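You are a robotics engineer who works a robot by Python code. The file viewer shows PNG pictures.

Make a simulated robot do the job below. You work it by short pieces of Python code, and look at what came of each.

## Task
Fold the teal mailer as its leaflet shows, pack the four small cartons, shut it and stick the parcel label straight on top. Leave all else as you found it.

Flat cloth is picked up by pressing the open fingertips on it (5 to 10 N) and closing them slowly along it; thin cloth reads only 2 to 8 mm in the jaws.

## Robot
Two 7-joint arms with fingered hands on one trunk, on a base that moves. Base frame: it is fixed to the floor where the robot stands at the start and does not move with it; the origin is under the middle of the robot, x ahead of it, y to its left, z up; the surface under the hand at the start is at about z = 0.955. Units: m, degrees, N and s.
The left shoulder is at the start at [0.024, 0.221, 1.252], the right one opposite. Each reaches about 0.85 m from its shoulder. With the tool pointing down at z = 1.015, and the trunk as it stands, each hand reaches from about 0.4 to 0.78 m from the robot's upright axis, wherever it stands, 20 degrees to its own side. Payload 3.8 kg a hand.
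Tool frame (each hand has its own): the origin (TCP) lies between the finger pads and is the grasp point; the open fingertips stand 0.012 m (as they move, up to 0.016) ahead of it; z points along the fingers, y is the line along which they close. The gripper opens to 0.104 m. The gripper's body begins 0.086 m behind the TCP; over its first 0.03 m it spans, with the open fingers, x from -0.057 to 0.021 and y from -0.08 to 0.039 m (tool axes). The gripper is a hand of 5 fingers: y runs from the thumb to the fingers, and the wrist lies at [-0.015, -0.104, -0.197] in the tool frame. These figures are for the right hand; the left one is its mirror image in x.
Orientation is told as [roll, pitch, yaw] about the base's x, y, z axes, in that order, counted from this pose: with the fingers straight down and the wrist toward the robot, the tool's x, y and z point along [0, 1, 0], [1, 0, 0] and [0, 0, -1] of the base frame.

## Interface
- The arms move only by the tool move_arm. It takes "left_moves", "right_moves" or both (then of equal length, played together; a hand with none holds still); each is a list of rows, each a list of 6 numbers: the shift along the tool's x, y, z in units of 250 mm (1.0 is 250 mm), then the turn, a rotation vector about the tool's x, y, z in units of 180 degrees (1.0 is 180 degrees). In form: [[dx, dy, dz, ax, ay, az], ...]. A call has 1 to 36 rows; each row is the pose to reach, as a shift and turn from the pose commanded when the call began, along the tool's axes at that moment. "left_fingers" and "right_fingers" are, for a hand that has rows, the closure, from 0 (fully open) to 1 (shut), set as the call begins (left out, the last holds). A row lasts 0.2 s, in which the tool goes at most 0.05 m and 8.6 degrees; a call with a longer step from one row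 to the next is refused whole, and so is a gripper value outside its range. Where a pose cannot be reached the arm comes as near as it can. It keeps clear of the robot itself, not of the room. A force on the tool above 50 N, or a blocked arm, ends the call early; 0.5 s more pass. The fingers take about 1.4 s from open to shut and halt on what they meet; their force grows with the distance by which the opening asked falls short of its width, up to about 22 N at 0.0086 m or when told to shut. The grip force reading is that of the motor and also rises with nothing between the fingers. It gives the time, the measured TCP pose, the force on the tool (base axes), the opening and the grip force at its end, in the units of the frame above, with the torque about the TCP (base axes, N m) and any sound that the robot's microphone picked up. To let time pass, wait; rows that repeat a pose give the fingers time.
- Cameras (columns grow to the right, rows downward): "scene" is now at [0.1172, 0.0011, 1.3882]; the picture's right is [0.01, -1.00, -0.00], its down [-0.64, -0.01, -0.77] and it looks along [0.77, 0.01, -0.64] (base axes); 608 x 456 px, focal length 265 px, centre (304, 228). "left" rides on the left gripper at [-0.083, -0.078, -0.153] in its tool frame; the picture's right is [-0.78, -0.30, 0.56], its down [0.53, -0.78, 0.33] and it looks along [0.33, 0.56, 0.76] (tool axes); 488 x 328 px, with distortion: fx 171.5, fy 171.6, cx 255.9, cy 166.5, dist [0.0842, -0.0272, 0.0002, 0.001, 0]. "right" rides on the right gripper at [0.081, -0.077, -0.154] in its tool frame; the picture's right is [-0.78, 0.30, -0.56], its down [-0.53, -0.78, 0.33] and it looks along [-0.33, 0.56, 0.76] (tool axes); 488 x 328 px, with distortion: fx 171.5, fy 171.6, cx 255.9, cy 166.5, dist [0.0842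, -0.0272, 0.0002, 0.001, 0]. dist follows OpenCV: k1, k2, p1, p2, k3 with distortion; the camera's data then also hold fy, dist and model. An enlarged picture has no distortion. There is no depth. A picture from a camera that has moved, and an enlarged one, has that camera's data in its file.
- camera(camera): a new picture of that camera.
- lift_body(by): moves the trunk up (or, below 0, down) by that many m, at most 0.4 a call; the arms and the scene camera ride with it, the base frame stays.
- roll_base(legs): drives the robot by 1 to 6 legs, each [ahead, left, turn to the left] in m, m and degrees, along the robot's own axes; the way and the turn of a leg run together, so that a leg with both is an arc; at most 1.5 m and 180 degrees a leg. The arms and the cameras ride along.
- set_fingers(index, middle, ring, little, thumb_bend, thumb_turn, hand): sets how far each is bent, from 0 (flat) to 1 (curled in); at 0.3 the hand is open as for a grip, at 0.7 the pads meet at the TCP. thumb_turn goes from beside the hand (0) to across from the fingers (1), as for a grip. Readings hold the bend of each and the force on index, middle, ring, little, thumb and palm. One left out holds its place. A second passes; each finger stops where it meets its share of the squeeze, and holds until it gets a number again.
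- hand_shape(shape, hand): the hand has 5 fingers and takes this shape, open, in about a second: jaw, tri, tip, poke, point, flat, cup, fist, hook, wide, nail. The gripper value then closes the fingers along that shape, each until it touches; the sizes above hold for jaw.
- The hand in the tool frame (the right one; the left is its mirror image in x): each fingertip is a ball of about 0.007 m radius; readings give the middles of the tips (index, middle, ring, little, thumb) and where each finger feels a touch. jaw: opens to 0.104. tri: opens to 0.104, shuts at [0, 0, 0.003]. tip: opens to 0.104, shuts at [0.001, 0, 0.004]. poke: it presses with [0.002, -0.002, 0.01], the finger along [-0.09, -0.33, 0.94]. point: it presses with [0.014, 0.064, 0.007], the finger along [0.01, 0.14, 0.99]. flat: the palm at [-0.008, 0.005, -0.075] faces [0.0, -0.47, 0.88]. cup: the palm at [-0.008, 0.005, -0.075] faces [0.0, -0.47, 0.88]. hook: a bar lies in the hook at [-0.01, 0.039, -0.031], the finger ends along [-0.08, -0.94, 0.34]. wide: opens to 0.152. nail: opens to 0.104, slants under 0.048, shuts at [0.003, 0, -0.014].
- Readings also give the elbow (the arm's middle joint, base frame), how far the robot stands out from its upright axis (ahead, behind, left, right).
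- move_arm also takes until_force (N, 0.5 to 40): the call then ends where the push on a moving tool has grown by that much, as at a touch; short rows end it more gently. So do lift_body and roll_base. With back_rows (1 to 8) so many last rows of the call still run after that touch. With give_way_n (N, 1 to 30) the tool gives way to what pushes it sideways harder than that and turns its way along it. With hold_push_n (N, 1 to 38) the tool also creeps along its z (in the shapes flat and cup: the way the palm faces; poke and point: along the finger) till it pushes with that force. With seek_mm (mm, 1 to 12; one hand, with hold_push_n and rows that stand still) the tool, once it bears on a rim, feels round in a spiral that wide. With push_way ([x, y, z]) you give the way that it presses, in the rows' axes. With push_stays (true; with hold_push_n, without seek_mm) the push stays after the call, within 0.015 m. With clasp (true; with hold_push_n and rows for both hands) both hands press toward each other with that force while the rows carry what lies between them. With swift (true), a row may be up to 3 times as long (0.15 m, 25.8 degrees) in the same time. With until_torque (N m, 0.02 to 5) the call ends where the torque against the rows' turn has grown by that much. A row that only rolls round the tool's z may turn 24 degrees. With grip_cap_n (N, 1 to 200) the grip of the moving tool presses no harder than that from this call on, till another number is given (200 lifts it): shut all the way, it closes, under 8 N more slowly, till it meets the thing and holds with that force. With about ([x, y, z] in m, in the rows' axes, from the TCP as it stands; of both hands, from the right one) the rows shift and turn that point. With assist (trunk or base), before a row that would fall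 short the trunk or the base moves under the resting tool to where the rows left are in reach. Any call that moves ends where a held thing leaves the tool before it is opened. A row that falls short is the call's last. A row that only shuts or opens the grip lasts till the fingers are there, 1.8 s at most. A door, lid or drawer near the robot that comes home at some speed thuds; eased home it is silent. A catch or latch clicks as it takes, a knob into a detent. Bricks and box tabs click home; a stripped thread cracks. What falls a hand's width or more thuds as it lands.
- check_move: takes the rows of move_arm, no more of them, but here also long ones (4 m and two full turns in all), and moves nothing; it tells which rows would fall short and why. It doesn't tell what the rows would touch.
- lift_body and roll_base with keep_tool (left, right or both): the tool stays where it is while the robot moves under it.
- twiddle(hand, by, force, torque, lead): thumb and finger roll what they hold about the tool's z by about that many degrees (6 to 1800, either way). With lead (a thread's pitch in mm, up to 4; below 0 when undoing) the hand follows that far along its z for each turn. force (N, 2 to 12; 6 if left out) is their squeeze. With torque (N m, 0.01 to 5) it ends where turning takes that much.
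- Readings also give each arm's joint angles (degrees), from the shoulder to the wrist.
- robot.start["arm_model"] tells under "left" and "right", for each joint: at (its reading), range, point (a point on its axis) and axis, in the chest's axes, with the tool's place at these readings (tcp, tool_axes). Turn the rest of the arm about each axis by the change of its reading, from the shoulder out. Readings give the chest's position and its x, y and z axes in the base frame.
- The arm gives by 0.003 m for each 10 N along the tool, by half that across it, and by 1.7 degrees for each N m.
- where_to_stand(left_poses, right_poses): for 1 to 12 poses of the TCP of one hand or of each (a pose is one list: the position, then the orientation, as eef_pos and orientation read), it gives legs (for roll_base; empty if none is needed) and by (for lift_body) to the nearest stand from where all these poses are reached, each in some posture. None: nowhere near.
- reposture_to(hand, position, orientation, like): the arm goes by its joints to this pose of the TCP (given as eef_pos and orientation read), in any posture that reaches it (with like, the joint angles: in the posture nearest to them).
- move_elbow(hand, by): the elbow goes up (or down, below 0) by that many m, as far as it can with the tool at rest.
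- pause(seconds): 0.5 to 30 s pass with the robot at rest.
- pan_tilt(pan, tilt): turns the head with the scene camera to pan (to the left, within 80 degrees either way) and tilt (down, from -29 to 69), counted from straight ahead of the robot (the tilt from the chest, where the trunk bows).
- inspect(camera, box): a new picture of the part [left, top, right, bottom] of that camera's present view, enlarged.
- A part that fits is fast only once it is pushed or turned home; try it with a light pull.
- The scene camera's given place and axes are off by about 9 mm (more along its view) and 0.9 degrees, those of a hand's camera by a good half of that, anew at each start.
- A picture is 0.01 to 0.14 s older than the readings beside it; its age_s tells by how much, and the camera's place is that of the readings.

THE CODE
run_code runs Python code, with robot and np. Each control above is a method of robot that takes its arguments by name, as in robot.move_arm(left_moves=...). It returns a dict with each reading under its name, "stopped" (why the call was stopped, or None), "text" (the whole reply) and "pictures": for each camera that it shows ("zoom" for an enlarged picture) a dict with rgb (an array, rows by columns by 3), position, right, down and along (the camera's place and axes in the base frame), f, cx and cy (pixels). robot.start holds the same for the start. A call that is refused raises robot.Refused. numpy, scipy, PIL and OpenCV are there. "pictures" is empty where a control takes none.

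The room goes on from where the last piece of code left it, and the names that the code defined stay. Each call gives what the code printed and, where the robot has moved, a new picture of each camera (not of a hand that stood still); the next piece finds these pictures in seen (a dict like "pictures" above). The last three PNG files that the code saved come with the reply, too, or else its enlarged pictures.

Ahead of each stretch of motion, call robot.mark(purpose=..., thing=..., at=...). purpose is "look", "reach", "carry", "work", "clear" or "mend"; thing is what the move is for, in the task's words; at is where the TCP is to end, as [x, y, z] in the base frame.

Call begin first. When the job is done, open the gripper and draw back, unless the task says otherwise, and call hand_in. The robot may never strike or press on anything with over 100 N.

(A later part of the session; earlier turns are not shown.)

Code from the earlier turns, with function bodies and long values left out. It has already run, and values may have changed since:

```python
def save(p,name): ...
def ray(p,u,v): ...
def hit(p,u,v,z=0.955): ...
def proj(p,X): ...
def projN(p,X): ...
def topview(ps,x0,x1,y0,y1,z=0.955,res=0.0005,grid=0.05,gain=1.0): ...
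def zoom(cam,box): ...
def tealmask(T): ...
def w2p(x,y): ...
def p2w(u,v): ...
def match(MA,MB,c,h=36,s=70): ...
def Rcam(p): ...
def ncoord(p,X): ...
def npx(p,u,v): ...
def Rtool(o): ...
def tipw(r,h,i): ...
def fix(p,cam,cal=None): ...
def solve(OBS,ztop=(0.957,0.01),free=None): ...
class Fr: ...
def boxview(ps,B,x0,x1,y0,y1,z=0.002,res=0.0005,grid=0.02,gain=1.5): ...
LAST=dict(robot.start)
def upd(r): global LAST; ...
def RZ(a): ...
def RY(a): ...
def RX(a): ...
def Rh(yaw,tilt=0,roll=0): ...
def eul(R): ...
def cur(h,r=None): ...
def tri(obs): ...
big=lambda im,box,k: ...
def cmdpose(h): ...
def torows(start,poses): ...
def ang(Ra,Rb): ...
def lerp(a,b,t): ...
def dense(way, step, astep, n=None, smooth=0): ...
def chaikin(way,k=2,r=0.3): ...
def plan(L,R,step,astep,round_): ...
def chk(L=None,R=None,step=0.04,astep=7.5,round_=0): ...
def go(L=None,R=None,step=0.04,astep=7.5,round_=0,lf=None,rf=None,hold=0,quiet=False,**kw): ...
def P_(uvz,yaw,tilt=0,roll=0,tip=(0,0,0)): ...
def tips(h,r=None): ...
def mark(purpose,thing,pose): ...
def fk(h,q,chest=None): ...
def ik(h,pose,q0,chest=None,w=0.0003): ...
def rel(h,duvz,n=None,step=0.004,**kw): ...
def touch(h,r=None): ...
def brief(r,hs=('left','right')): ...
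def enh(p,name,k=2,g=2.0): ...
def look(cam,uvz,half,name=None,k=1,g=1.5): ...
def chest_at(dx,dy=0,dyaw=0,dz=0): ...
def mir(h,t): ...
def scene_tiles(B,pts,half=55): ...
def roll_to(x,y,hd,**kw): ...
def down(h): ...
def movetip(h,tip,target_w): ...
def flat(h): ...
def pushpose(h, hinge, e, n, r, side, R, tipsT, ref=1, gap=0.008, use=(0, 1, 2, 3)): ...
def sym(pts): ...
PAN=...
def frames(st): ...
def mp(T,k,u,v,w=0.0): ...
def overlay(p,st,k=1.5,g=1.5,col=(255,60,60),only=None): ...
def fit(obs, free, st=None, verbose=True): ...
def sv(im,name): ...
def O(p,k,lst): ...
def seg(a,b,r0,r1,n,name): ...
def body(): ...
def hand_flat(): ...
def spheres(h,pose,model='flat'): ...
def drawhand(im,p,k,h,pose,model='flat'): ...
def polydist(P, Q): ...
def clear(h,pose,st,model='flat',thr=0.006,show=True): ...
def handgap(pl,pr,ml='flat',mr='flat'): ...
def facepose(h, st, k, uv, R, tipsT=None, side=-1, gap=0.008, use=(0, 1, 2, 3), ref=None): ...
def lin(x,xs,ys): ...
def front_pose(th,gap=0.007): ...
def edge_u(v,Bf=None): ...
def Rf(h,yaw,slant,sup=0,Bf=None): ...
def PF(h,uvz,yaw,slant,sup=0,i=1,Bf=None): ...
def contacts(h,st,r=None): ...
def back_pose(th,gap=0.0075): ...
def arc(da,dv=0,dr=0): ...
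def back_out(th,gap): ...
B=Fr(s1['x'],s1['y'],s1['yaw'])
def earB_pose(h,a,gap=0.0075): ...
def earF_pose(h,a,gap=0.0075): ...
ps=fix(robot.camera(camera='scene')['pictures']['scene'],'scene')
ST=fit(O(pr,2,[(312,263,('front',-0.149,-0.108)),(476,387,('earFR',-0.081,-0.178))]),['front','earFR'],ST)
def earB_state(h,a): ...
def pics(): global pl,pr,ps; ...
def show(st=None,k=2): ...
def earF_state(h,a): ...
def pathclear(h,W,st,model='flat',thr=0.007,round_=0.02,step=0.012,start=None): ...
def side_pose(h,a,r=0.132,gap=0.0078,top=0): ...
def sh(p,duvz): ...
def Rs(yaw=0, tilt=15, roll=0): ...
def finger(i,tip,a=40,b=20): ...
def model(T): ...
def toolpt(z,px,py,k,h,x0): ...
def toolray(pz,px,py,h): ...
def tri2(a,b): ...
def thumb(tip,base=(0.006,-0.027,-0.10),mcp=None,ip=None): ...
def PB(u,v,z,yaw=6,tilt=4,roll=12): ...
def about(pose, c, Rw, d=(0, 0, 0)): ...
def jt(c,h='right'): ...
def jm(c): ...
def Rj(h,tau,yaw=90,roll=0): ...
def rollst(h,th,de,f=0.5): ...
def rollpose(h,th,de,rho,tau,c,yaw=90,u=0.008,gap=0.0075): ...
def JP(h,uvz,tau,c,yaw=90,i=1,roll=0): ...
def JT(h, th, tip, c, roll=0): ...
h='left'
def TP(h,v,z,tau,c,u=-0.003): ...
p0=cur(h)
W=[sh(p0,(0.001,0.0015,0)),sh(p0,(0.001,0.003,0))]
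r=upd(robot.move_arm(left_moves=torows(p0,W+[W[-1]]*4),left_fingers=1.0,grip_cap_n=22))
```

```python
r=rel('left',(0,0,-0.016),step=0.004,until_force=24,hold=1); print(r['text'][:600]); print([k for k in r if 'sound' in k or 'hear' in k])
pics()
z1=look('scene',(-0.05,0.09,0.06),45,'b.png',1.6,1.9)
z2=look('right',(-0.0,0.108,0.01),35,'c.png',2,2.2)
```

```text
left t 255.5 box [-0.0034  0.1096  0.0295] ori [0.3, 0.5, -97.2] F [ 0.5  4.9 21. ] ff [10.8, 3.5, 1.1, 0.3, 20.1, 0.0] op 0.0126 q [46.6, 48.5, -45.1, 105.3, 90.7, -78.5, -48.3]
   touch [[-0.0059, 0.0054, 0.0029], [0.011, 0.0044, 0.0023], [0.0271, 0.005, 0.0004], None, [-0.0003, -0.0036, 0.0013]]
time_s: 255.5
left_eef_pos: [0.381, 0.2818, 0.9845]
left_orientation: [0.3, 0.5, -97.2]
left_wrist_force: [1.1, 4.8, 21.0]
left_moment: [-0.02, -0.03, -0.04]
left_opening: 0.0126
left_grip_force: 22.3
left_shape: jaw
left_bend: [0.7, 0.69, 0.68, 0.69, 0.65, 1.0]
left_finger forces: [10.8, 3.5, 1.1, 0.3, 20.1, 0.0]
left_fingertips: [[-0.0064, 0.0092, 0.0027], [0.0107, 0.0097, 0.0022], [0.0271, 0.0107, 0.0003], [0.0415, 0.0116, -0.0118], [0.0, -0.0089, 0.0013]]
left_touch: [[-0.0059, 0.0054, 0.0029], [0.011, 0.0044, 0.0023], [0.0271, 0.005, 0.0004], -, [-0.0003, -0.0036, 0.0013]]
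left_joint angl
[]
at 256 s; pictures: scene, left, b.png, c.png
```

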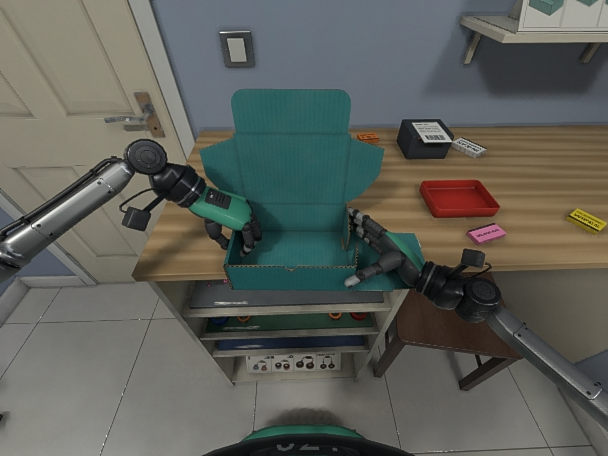

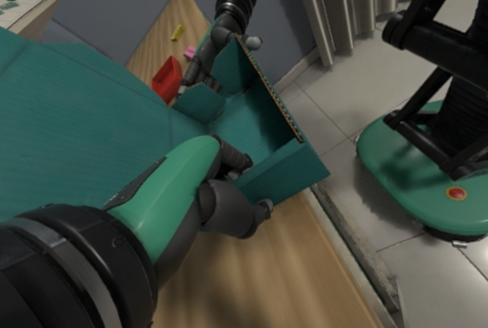

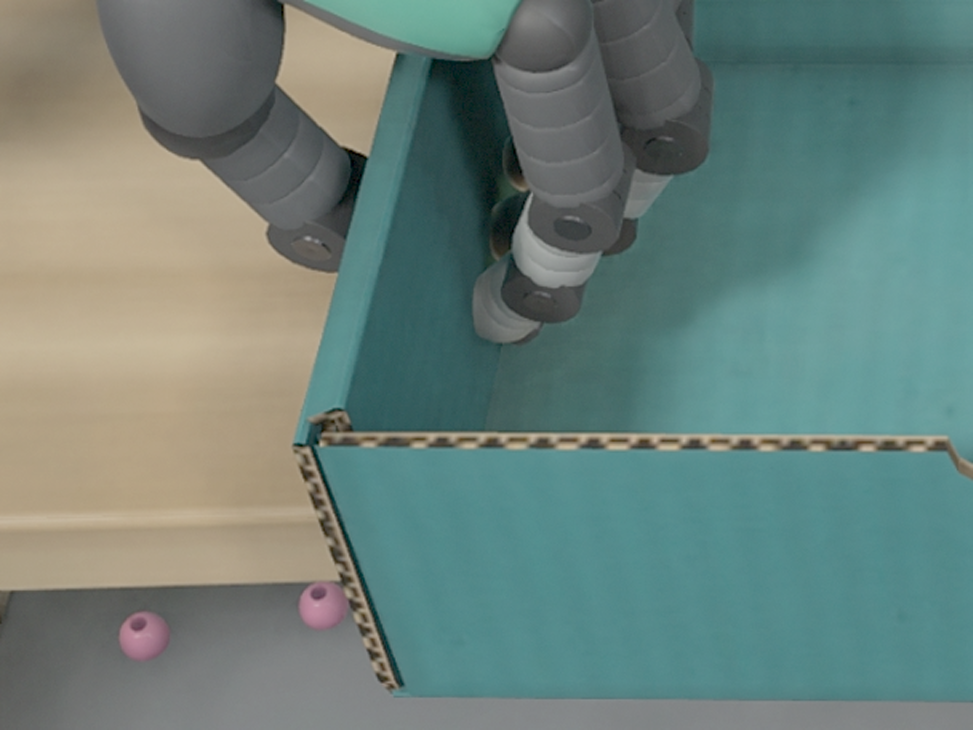

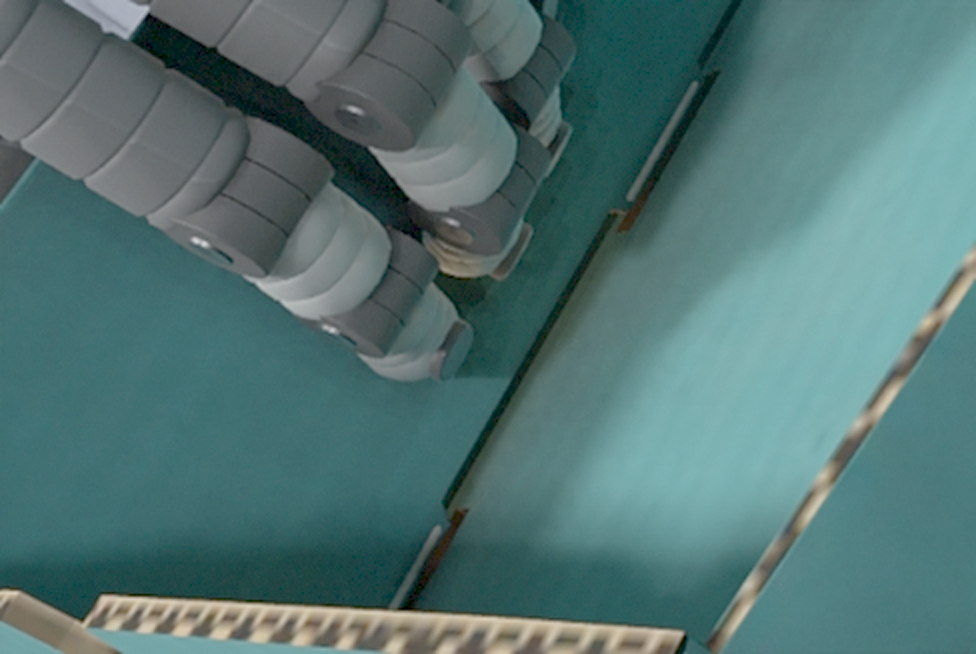

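```python
h='left'
def TC(h,u,v,z,tau,roll):
    s=1 if h=='left' else -1
    return (B.w((u,s*v,z)),Rj(h,tau,90,-s*roll))
p=TC(h,-0.008,0.1095,0.019,9,14); print(B.l(p[0]+jt(0.97,h)@p[1].T).round(3),B.l(p[0]+p[1]@[0.04,0.012,-0.071]).round(3))
st=dict(rollst(h,90,180,0.42),back=85); clear(h,p,st,jm(0.95),thr=0.006)
W=[TC(h,-0.005,0.1095,0.028,4,6),TC(h,-0.008,0.1095,0.022,9,14)]
r=go(W,step=0.004,astep=3.5,lf=1.0,grip_cap_n=10,hold=1); print(tips(h).round(3))
pics()
z1=look('scene',(-0.03,0.09,0.06),55,'b.png',1.6,1.9)
z2=look('right',(-0.0,0.108,0.03),55,'c.png',2,2.2)
```

```text
[[-0.014  0.1    0.018]
 [ 0.002  0.1    0.014]
 [ 0.019  0.1    0.014]
 [ 0.036  0.1    0.022]
 [-0.009  0.118  0.015]] [0.048 0.109 0.079]
    base/ring 4  base/middle 4  earFL/index 1 [-0.087, 0.168, 0.009] earFL/thumb 2  earFL/middle 3  earBL/palm 1 [0.157, 0.132, 0.005] earBL/ring 1 [0.081, 0.164, 0.009] earBL/little -2 [0.151, 0.133, 0.007] earBL/middle 1 [0.08, 0.18, 0.009] sideL/palm 0 [0.057, 0.196, 0.008] sideL/index 4  sideL/ring 4  sideL/thumb -1 [-0.009, 0.124, -0.009] sideL/little -1 [0.055, 0.19, 0.01] sideL/middle 4  stripL/palm -4 [0.057, 0.197, -0.007] stripL/index 3  stripL/ring 4  stripL/little -6 [0.055, 0.198, -0.001] innerL/palm -4 [0.057, 0.185, -0.002] innerL/index -2 [-0.014, 0.254, -0.006] innerL/ring -2 [0.019, 0.258, -0.006] innerL/thumb 5  innerL/little -6 [0.055, 0.191, -0.004] innerL/middle -2 [0.002, 0.258, -0.006] table/thumb 5 
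left t 257.0 box [-0.0063  0.1087  0.0237] ori [-13.9, -8.4, -95.2] F [ 4.3  0.6 10.4] ff [2.8, 0.7, 0.9, 4.7, 8.2, 0.1] op 0.0126 q [45.6, 44.6, -43.0, 92.9, 103.2, -84.0, -51.3]
   touch [[-0.0052, 0.0053, 0.0034], [0.0117, 0.0047, 0.0022], [0.0276, 0.0064, -0.001], [0.0487, 0.0161, -0.0678], [0.0017, -0.0036, 0.0023]]
[[-0.013  0.098  0.023]
 [ 0.004  0.098  0.02 ]
 [ 0.02   0.098  0.019]
 [ 0.038  0.099  0.027]
 [-0.006  0.119  0.021]]
at 257 s; pictures: scene, left, b.png, c.png
```

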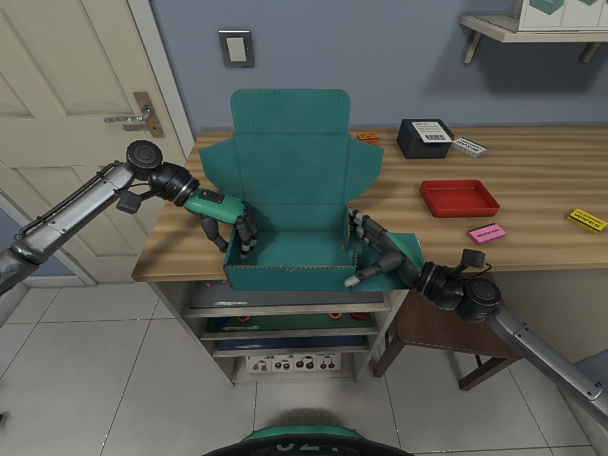

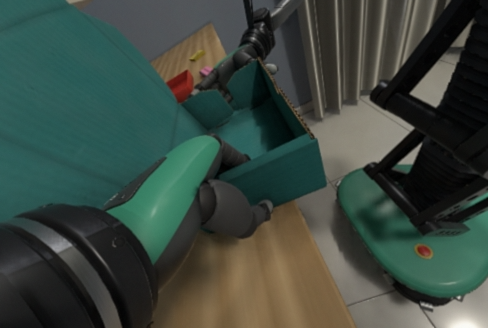

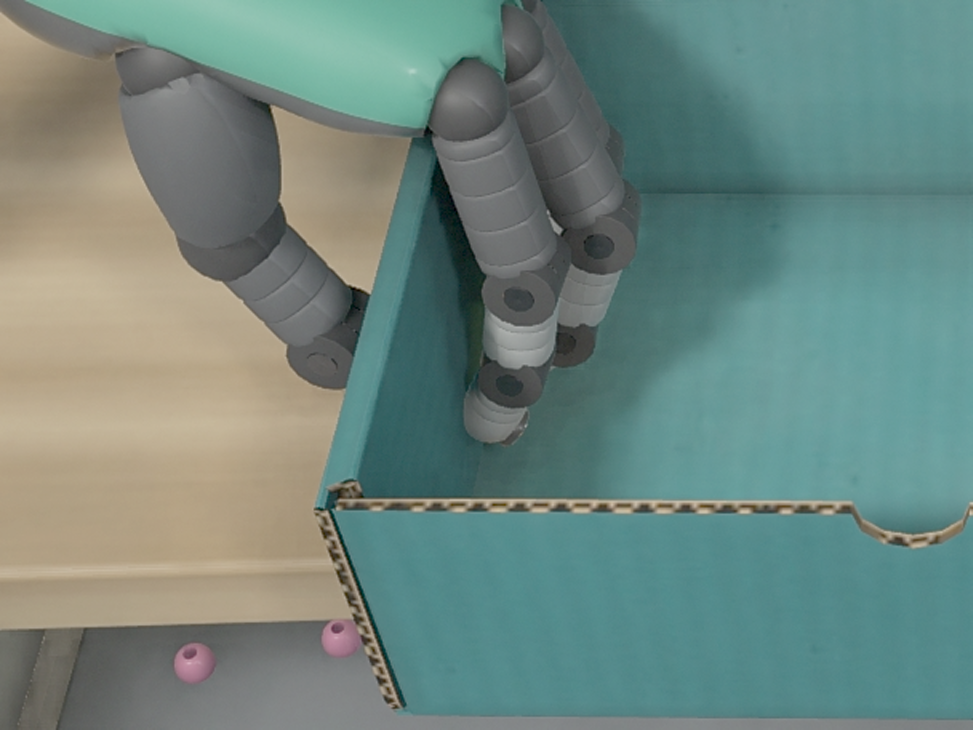

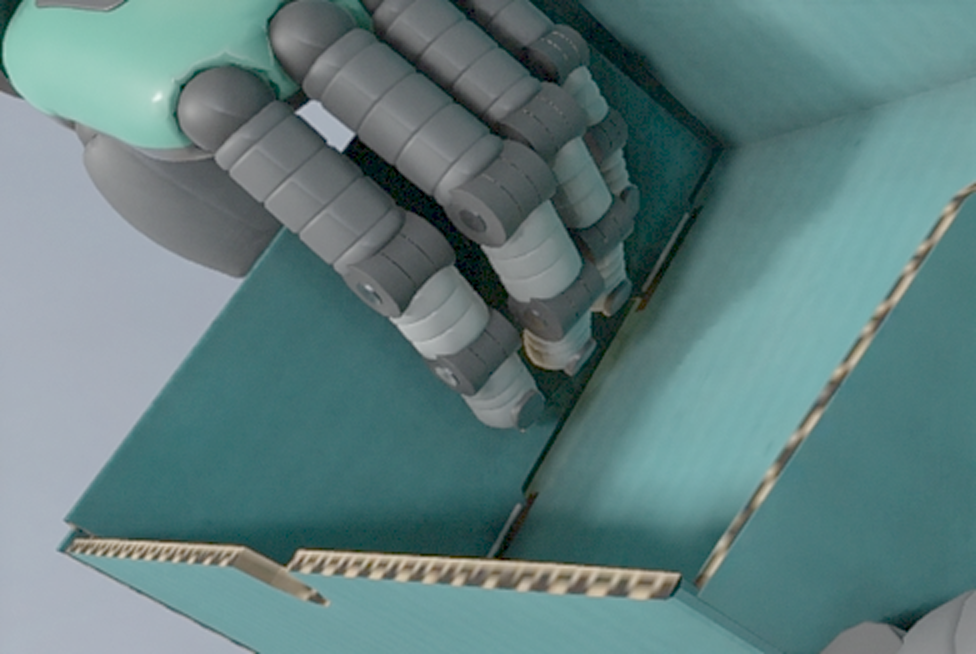

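```python
W=[TC(h,-0.009,0.1092,0.022,2,17),TC(h,-0.009,0.1092,0.010,2,17)]
r=go(W,step=0.003,astep=3,until_force=22); print(tips(h).round(3)); print(r['text'][-400:])
pics()
z1=look('scene',(-0.03,0.09,0.06),55,'b.png',1.6,1.9)
z2=look('right',(-0.0,0.108,0.01),35,'c.png',2,2.2)
```

```text
left t 258.9 box [-0.0087  0.1092  0.0175] ori [-16.5, -2.4, -96.6] F [ 0.5 -2.1 22. ] ff [4.6, 1.6, 6.8, 0.2, 8.9, 6.2] op 0.0111 q [50.2, 42.2, -47.7, 90.1, 100.5, -87.7, -48.3]
   touch [[-0.0057, 0.005, 0.0028], [0.0111, 0.0057, 0.0032], [0.0297, 0.0077, 0.0065], None, [-0.0017, -0.0038, 0.0025]]
[[-0.016  0.099  0.015]
 [ 0.001  0.098  0.012]
 [ 0.018  0.098  0.011]
 [ 0.036  0.099  0.018]
 [-0.009  0.119  0.017]]
1.7]
right_elbow: [-0.0908, -0.2186, 1.0431]
left joints allow a turn about the tool's z of: [120.0, -230.0]
trunk travel left (down, up): [-0.327, 0.13]
robot x, y, heading: [-0.0554, 0.2025, -6.7]
stands out: [0.547, 0.377, 0.481, 0.503]
chest position: [-0.0725, 0.2039, 1.2566]
chest axes: [[0.9926, -0.1137, -0.0427], [0.1138, 0.9935, 0.0], [0.0424, -0.0049, 0.9991]]
head pan, tilt: [0.1, 44.9]
at 259 s; pictures: scene, left, b.png, c.png
```

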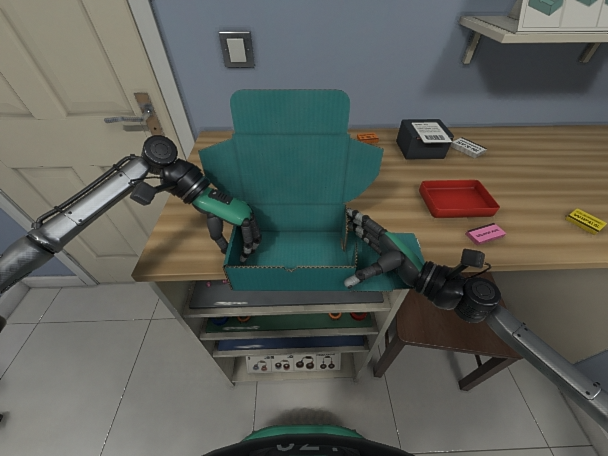

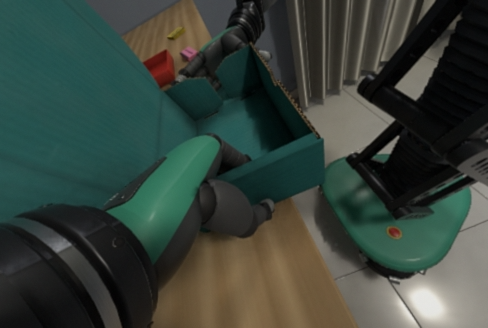

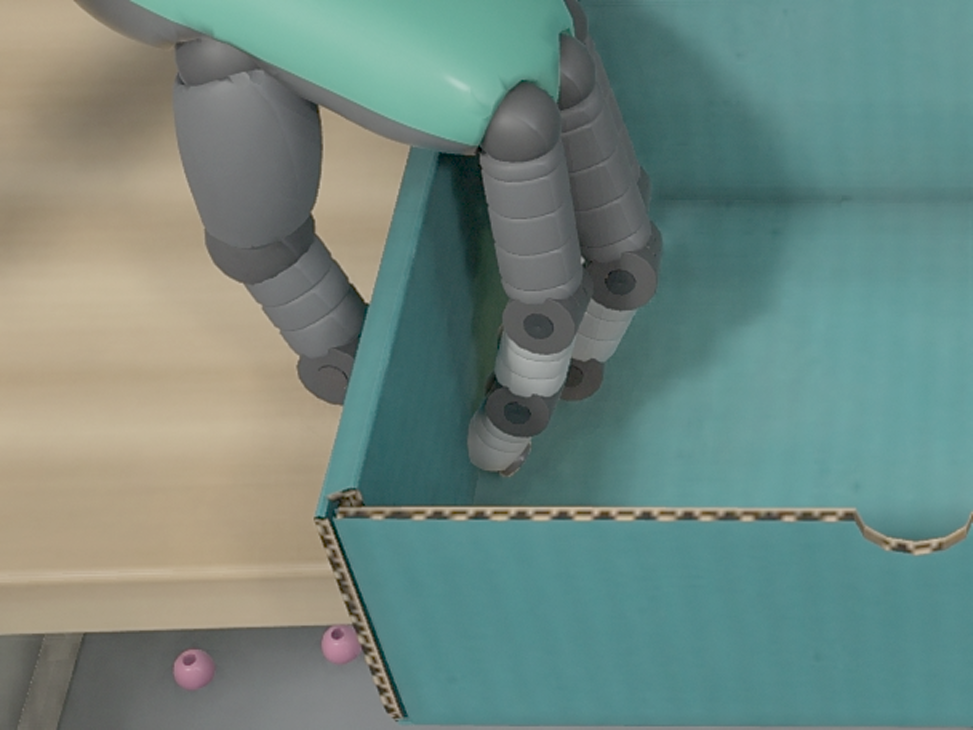

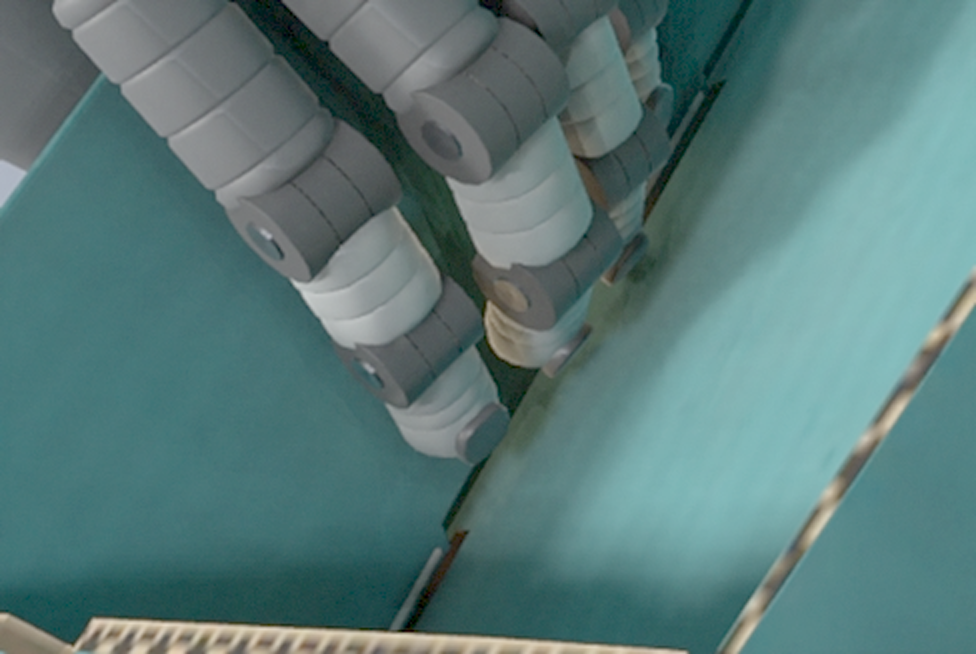

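```python
p=TC(h,-0.026,0.1092,0.026,2,25); clear(h,p,dict(rollst(h,90,180,0.42),back=84),jm(0.95),thr=0.003)
W=[TC(h,-0.015,0.1092,0.025,2,21),TC(h,-0.026,0.1092,0.028,2,25)]
r=go(W,step=0.005,astep=3); 
r=upd(robot.move_arm(left_moves=[[0]*6]*8,hold_push_n=30,push_way=down('left'))); brief(r); print(tips(h).round(3)); print([l for l in r['text'].split('\n') if 'sound' in l or 'click' in l])
pics()
z1=look('scene',(-0.03,0.09,0.06),55,'b.png',1.6,1.9)
z2=look('right',(-0.0,0.108,0.01),35,'c.png',2,2.2)
```

```text
earFL/index 1 [-0.095, 0.15, 0.009] earFL/ring 2  earFL/thumb 2  earFL/middle 1 [-0.087, 0.165, 0.009] earBL/palm 0 [0.157, 0.139, 0.005] earBL/little 3  sideL/palm 0 [0.052, 0.197, 0.008] sideL/thumb -1 [-0.027, 0.132, -0.009] stripL/palm -4 [0.052, 0.197, -0.008] stripL/little 1 [0.051, 0.205, 0.003] innerL/palm -4 [0.052, 0.184, -0.002] innerL/index -2 [-0.033, 0.247, -0.006] innerL/ring -1 [-0.001, 0.257, -0.007] innerL/little 0 [0.018, 0.252, -0.008] innerL/middle -2 [-0.018, 0.254, -0.006]
left t 260.6 box [-0.0226  0.1087  0.0257] ori [-24.5, -1.1, -96.0] F [ 4.9 -1.7  3.4] ff [4.9, 1.9, 0.4, 0.0, 7.0, 9.5] op 0.0077 q [51.3, 40.9, -48.4, 88.2, 103.5, -92.6, -43.2]
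   touch [[-0.0062, 0.0048, 0.0044], [0.0113, 0.0053, 0.0038], [0.0274, 0.0046, 0.0006], None, [0.0011, -0.0044, 0.0025]]
left t 262.4 box [-0.0213  0.1078  0.0229] ori [-23.2, -1.3, -96.4] F [ 3.  -0.6 28.3] ff [5.9, 2.1, 0.1, 0.0, 11.7, 17.4] op 0.0085 q [50.9, 40.8, -48.3, 88.2, 102.7, -91.9, -44.4]
   touch [[-0.0072, 0.0046, 0.0033], [0.01, 0.0035, 0.0028], None, None, [-0.0012, -0.0053, 0.0028]]
right t 262.4 box [-0.0213 -0.096   0.0416] ori [80.3, -4.1, -6.1] F [ 0.1  0.1 15.7] ff [0.5, 0.1, 0.0, 5.8, 3.0, 8.9] op 0.1493 q [-8.1, 45.7, -17.3, 116.6, 119.5, -22.5, -1.9]
   touch [[0.012, 0.0933, -0.0131], None, None, [-0.0542, 0.036, -0.0705], [0.0121, -0.0581, -0.0142]]
[[-0.029  0.099  0.023]
 [-0.013  0.098  0.017]
 [ 0.003  0.098  0.013]
 [ 0.023  0.097  0.018]
 [-0.023  0.118  0.021]]
[]
at 262 s; pictures: scene, left, b.png, c.png
```

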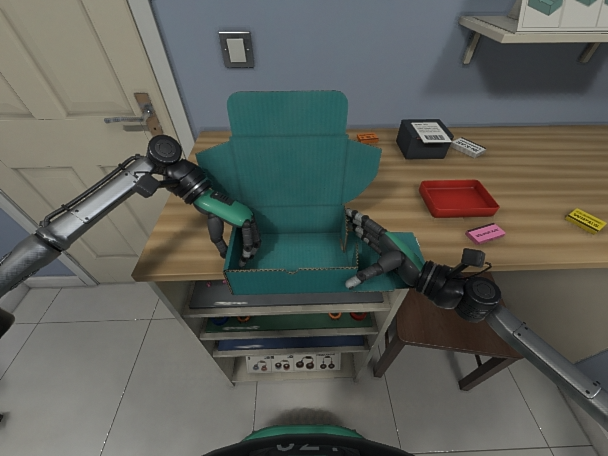

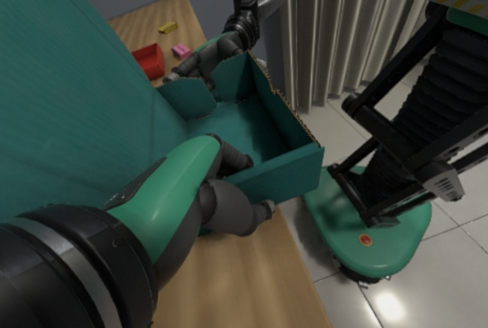

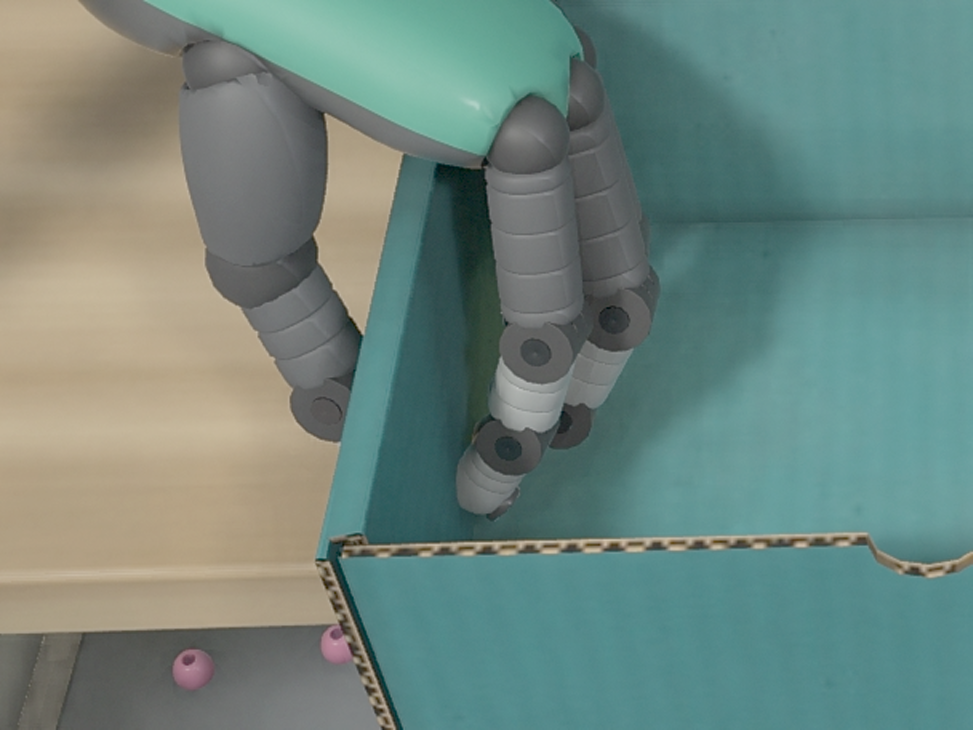

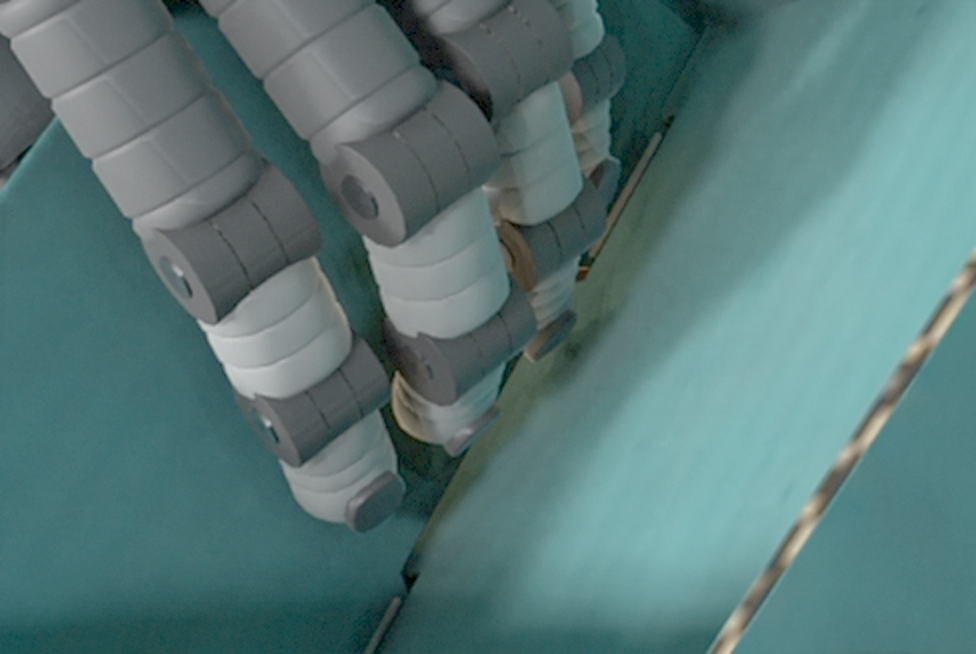

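```python
import inspect as _i
print(LAST['text'])
ST.update(sideL=90.,stripL=90.,innerL=90.)
show()
print(PAN.keys())
for k,v in PAN.items(): print(k,v[:3],np.round(v[3],4).tolist())
```

```text
time_s: 262.4
left_eef_pos: [0.363, 0.2822, 0.9779]
left_orientation: [-23.2, -1.3, -96.4]
left_wrist_force: [2.9, -1.0, 28.3]
left_mean force: [2.89, -1.76, 23.18]
left_moment: [0.11, -1.31, -0.31]
left_opening: 0.0085
left_grip_force: 10.2
left_shape: jaw
left_bend: [0.69, 0.69, 0.68, 0.69, 0.67, 1.0]
left_finger forces: [5.9, 2.1, 0.1, 0.0, 11.7, 17.4]
left_fingertips: [[-0.0072, 0.0089, 0.0034], [0.0099, 0.01, 0.0029], [0.0263, 0.0097, -0.0001], [0.0427, 0.011, -0.0124], [-0.0007, -0.0102, 0.0016]]
left_touch: [[-0.0072, 0.0046, 0.0033], [0.01, 0.0035, 0.0028], -, -, [-0.0012, -0.0053, 0.0028]]
left_joint angles: [50.9, 40.8, -48.3, 88.2, 102.7, -91.9, -44.4]
left_elbow: [0.2, 0.5719, 1.1116]
right_eef_pos: [0.338, 0.0799, 0.9966]
right_orientation: [80.3, -4.1, -6.1]
right_wrist_force: [0.1, 0.1, 15.7]
right_mean force: [-0.14, -0.42, 15.29]
right_moment: [-1.12, -0.35, 0.41]
right_opening: 0.1493
right_grip_force: 9.2
right_shape: fingers
right_bend: [0.04, 0.04, 0.04, 0.0, 0.22, 0.92]
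right_finger forces: [0.5, 0.1, 0.0, 5.8, 3.0, 8.9]
right_fingertips: [[0.0107, 0.0914, -0.0195], [-0.011, 0.1011, -0.0149], [-0.032, 0.0929, -0.0189], [-0.0451, 0.0769, -0.0378], [0.0141, -0.0717, -0.004]]
right_touch: [[0.012, 0.0933, -0.0131], -, -, [-0.0542, 0.036, -0.0705], [0.0121, -0.0581, -0.0142]]
right_joint angles: [-8.1, 45.7, -17.3, 116.6, 119.5, -22.5, -1.9]
right_elbow: [-0.0892, -0.2215, 1.0427]
left joints allow a turn about the tool's z of: [100.0, -230.0]
trunk travel left (down, up): [-0.327, 0.13]
robot x, y, heading: [-0.0554, 0.2025, -6.7]
stands out: [0.554, 0.377, 0.475, 0.504]
chest position: [-0.0733, 0.203, 1.2568]
chest axes: [[0.9926, -0.1138, -0.0423], [0.1139, 0.9935, 0.0004], [0.042, -0.0053, 0.9991]]
head pan, tilt: [0.1, 44.9]
dict_keys(['base', 'front', 'back', 'lid', 'tuck', 'earFL', 'earBL', 'sideL', 'stripL', 'innerL', 'wingL', 'earFR', 'earBR', 'sideR', 'stripR', 'innerR', 'wingR'])
base (None, None, None) [[0.0737, 0.111], [-0.0737, 0.111], [-0.0737, -0.111], [0.0737, -0.111]]
front ('base', (-0.0737, 0), (-1, 0)) [[-0.0737, 0.108], [-0.149, 0.108], [-0.149, 0.011], [-0.141, 0.008], [-0.138, 0.0001], [-0.138, -0.0001], [-0.141, -0.008], [-0.149, -0.011], [-0.149, -0.108], [-0.0737, -0.108]]
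back ('base', (0.0737, 0), (1, 0)) [[0.0737, 0.108], [0.1485, 0.108], [0.1485, -0.108], [0.0737, -0.108]]
lid ('back', (0.1485, 0), (1, 0)) [[0.1485, 0.1], [0.2925, 0.1], [0.2925, -0.1], [0.1485, -0.1]]
tuck ('lid', (0.2925, 0), (1, 0)) [[0.2925, 0.0945], [0.342, 0.0945], [0.355, 0.089], [0.361, 0.075], [0.361, -0.075], [0.355, -0.089], [0.342, -0.0945], [0.2925, -0.0945]]
earFL ('front', (0, 0.108), (0, 1)) [[-0.077, 0.108], [-0.077, 0.174], [-0.081, 0.178], [-0.131, 0.178], [-0.1435, 0.153], [-0.147, 0.108]]
earBL ('back', (0, 0.108), (0, 1)) [[0.077, 0.108], [0.077, 0.174], [0.081, 0.178], [0.131, 0.178], [0.1435, 0.153], [0.147, 0.108]]
sideL ('base', (0, 0.111), (0, 1)) [[0.0755, 0.111], [0.0755, 0.187], [-0.0755, 0.187], [-0.0755, 0.111]]
stripL ('sideL', (0, 0.187), (0, 1)) [[0.071, 0.187], [0.071, 0.193], [-0.071, 0.193], [-0.071, 0.187]]
innerL ('stripL', (0, 0.193), (0, 1)) [[0.071, 0.193], [0.0683, 0.266], [0.053, 0.266], [0.051, 0.269], [0.026, 0.269], [0.024, 0.266], [-0.024, 0.266], [-0.026, 0.269], [-0.051, 0.269], [-0.053, 0.266], [-0.0683, 0.266], [-0.071, 0.193]]
wingL ('lid', (0, 0.1), (0, 1)) [[0.151, 0.1], [0.154, 0.115], [0.163, 0.131], [0.182, 0.148], [0.211, 0.1655], [0.263, 0.1655], [0.285, 0.1]]
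earFR ('front', (0, -0.108), (0, -1)) [[-0.077, -0.108], [-0.077, -0.174], [-0.081, -0.178], [-0.131, -0.178], [-0.1435, -0.153], [-0.147, -0.108]]
earBR ('back', (0, -0.108), (0, -1)) [[0.077, -0.108], [0.077, -0.174], [0.081, -0.178], [0.131, -0.178], [0.1435, -0.153], [0.147, -0.108]]
sideR ('base', (0, -0.111), (0, -1)) [[0.0755, -0.111], [0.0755, -0.187], [-0.0755, -0.187], [-0.0755, -0.111]]
stripR ('sideR', (0, -0.187), (0, -1)) [[0.071, -0.187], [0.071, -0.193], [-0.071, -0.193], [-0.071, -0.187]]
innerR ('stripR', (0, -0.193), (0, -1)) [[0.071, -0.193], [0.0683, -0.266], [0.053, -0.266], [0.051, -0.269], [0.026, -0.269], [0.024, -0.266], [-0.024, -0.266], [-0.026, -0.269], [-0.051, -0.269], [-0.053, -0.266], [-0.0683, -0.266], [-0.071, -0.193]]
wingR ('lid', (0, -0.1), (0, -1)) [[0.151, -0.1], [0.154, -0.115], [0.163, -0.131], [0.182, -0.148], [0.211, -0.1655], [0.263, -0.1655], [0.285, -0.1]]
at 262 s; pictures: a.png, b.png, c.png
```

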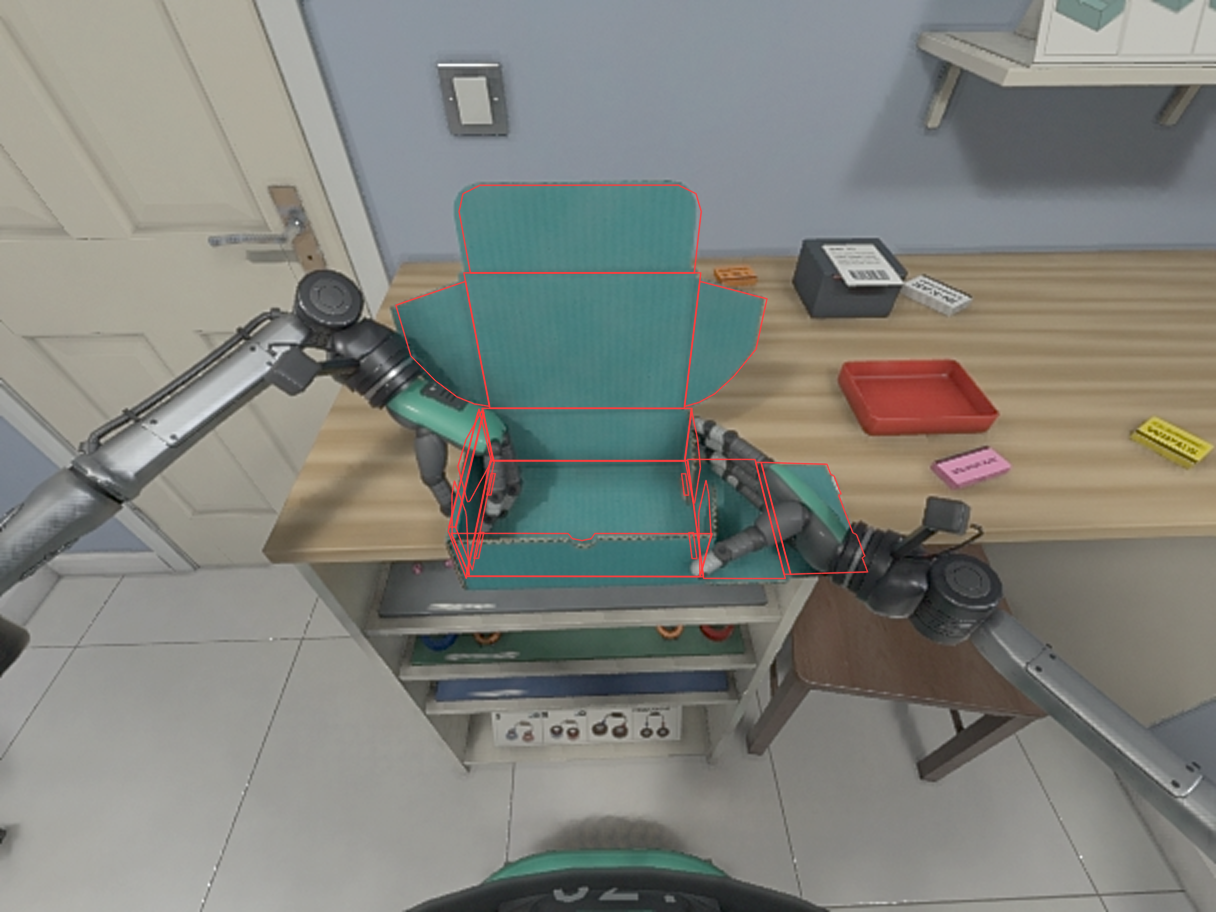

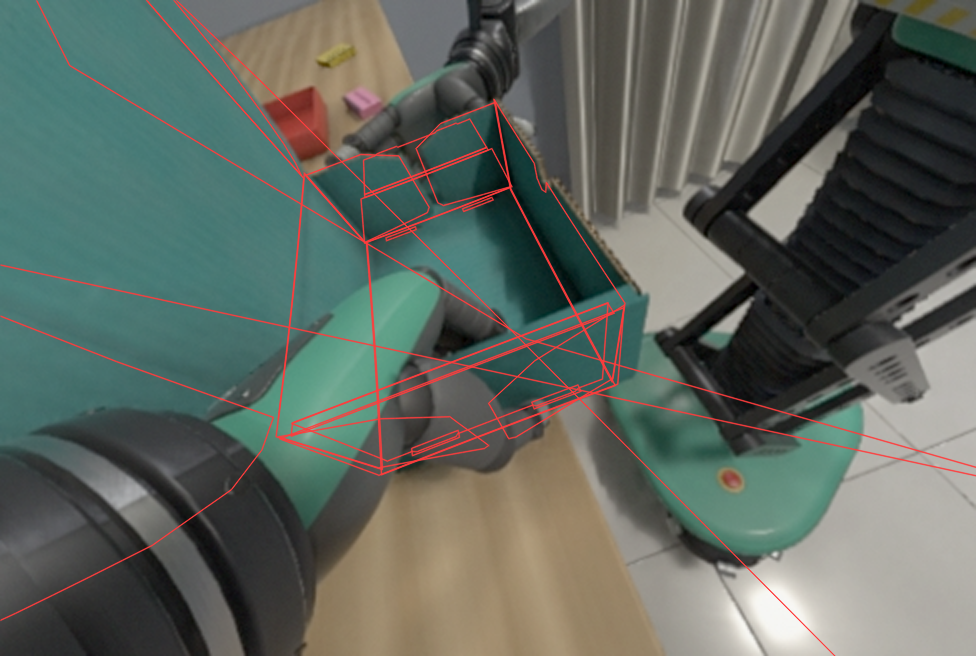

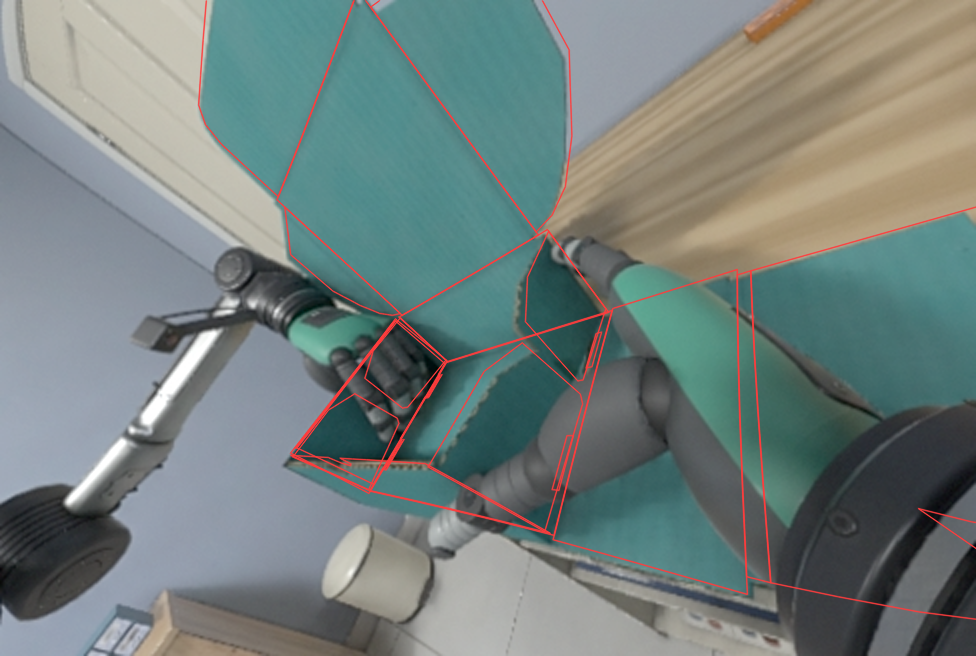

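```python
z1=look('scene',(-0.01,0.10,0.02),50,'a.png',1,1.6)
z2=look('right',(-0.01,0.105,0.02),45,'b.png',1,1.8)
z3=look('left',(-0.04,0.11,0.03),70,'c.png',1,1.6)
print(z1['rgb'].shape,z2['rgb'].shape)
```

```text
(456, 608, 3) (327, 488, 3)
at 262 s; pictures: a.png, b.png, c.png
```

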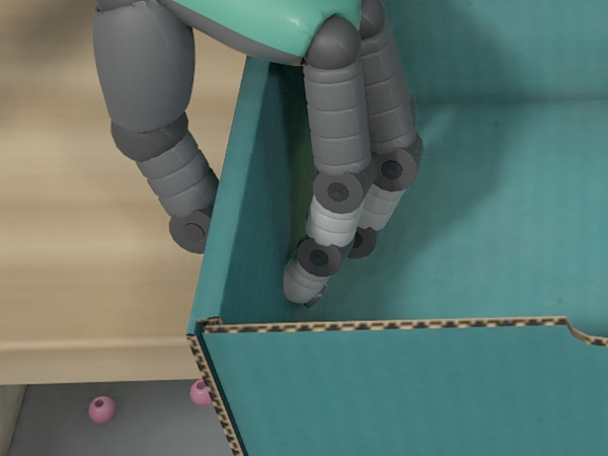

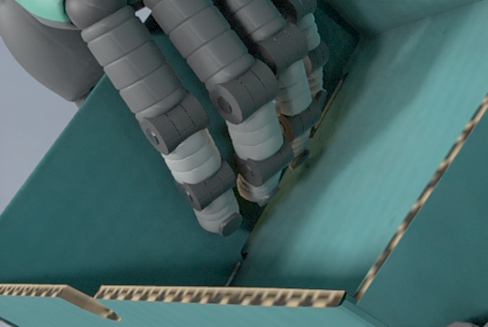

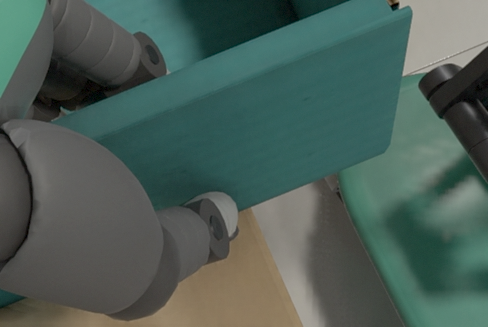

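```python
from PIL import Image
import cv2
def crop(p,box,k,name,g=2.0):
    a=p['rgb'][box[1]:box[3],box[0]:box[2]].astype(np.float32)/255
    a=cv2.resize(a,None,fx=k,fy=k,interpolation=cv2.INTER_CUBIC).clip(0,1)**(1/g)
    a=(a-a.min())/(a.max()-a.min())
    Image.fromarray((a*255).astype(np.uint8)).save(name)
acc=[]
for i in range(6):
    z=look('right',(-0.015,0.105,0.005),40); acc.append(z['rgb'].astype(float))
z=dict(z); z['rgb']=np.mean(acc,0)
crop(z,(130,20,400,300),3.5,'a.png',1.5)
zs=look('scene',(0.0,0.0,0.04),90,'b.png',2,1.2)
```

```text
at 262 s; pictures: a.png, b.png
```

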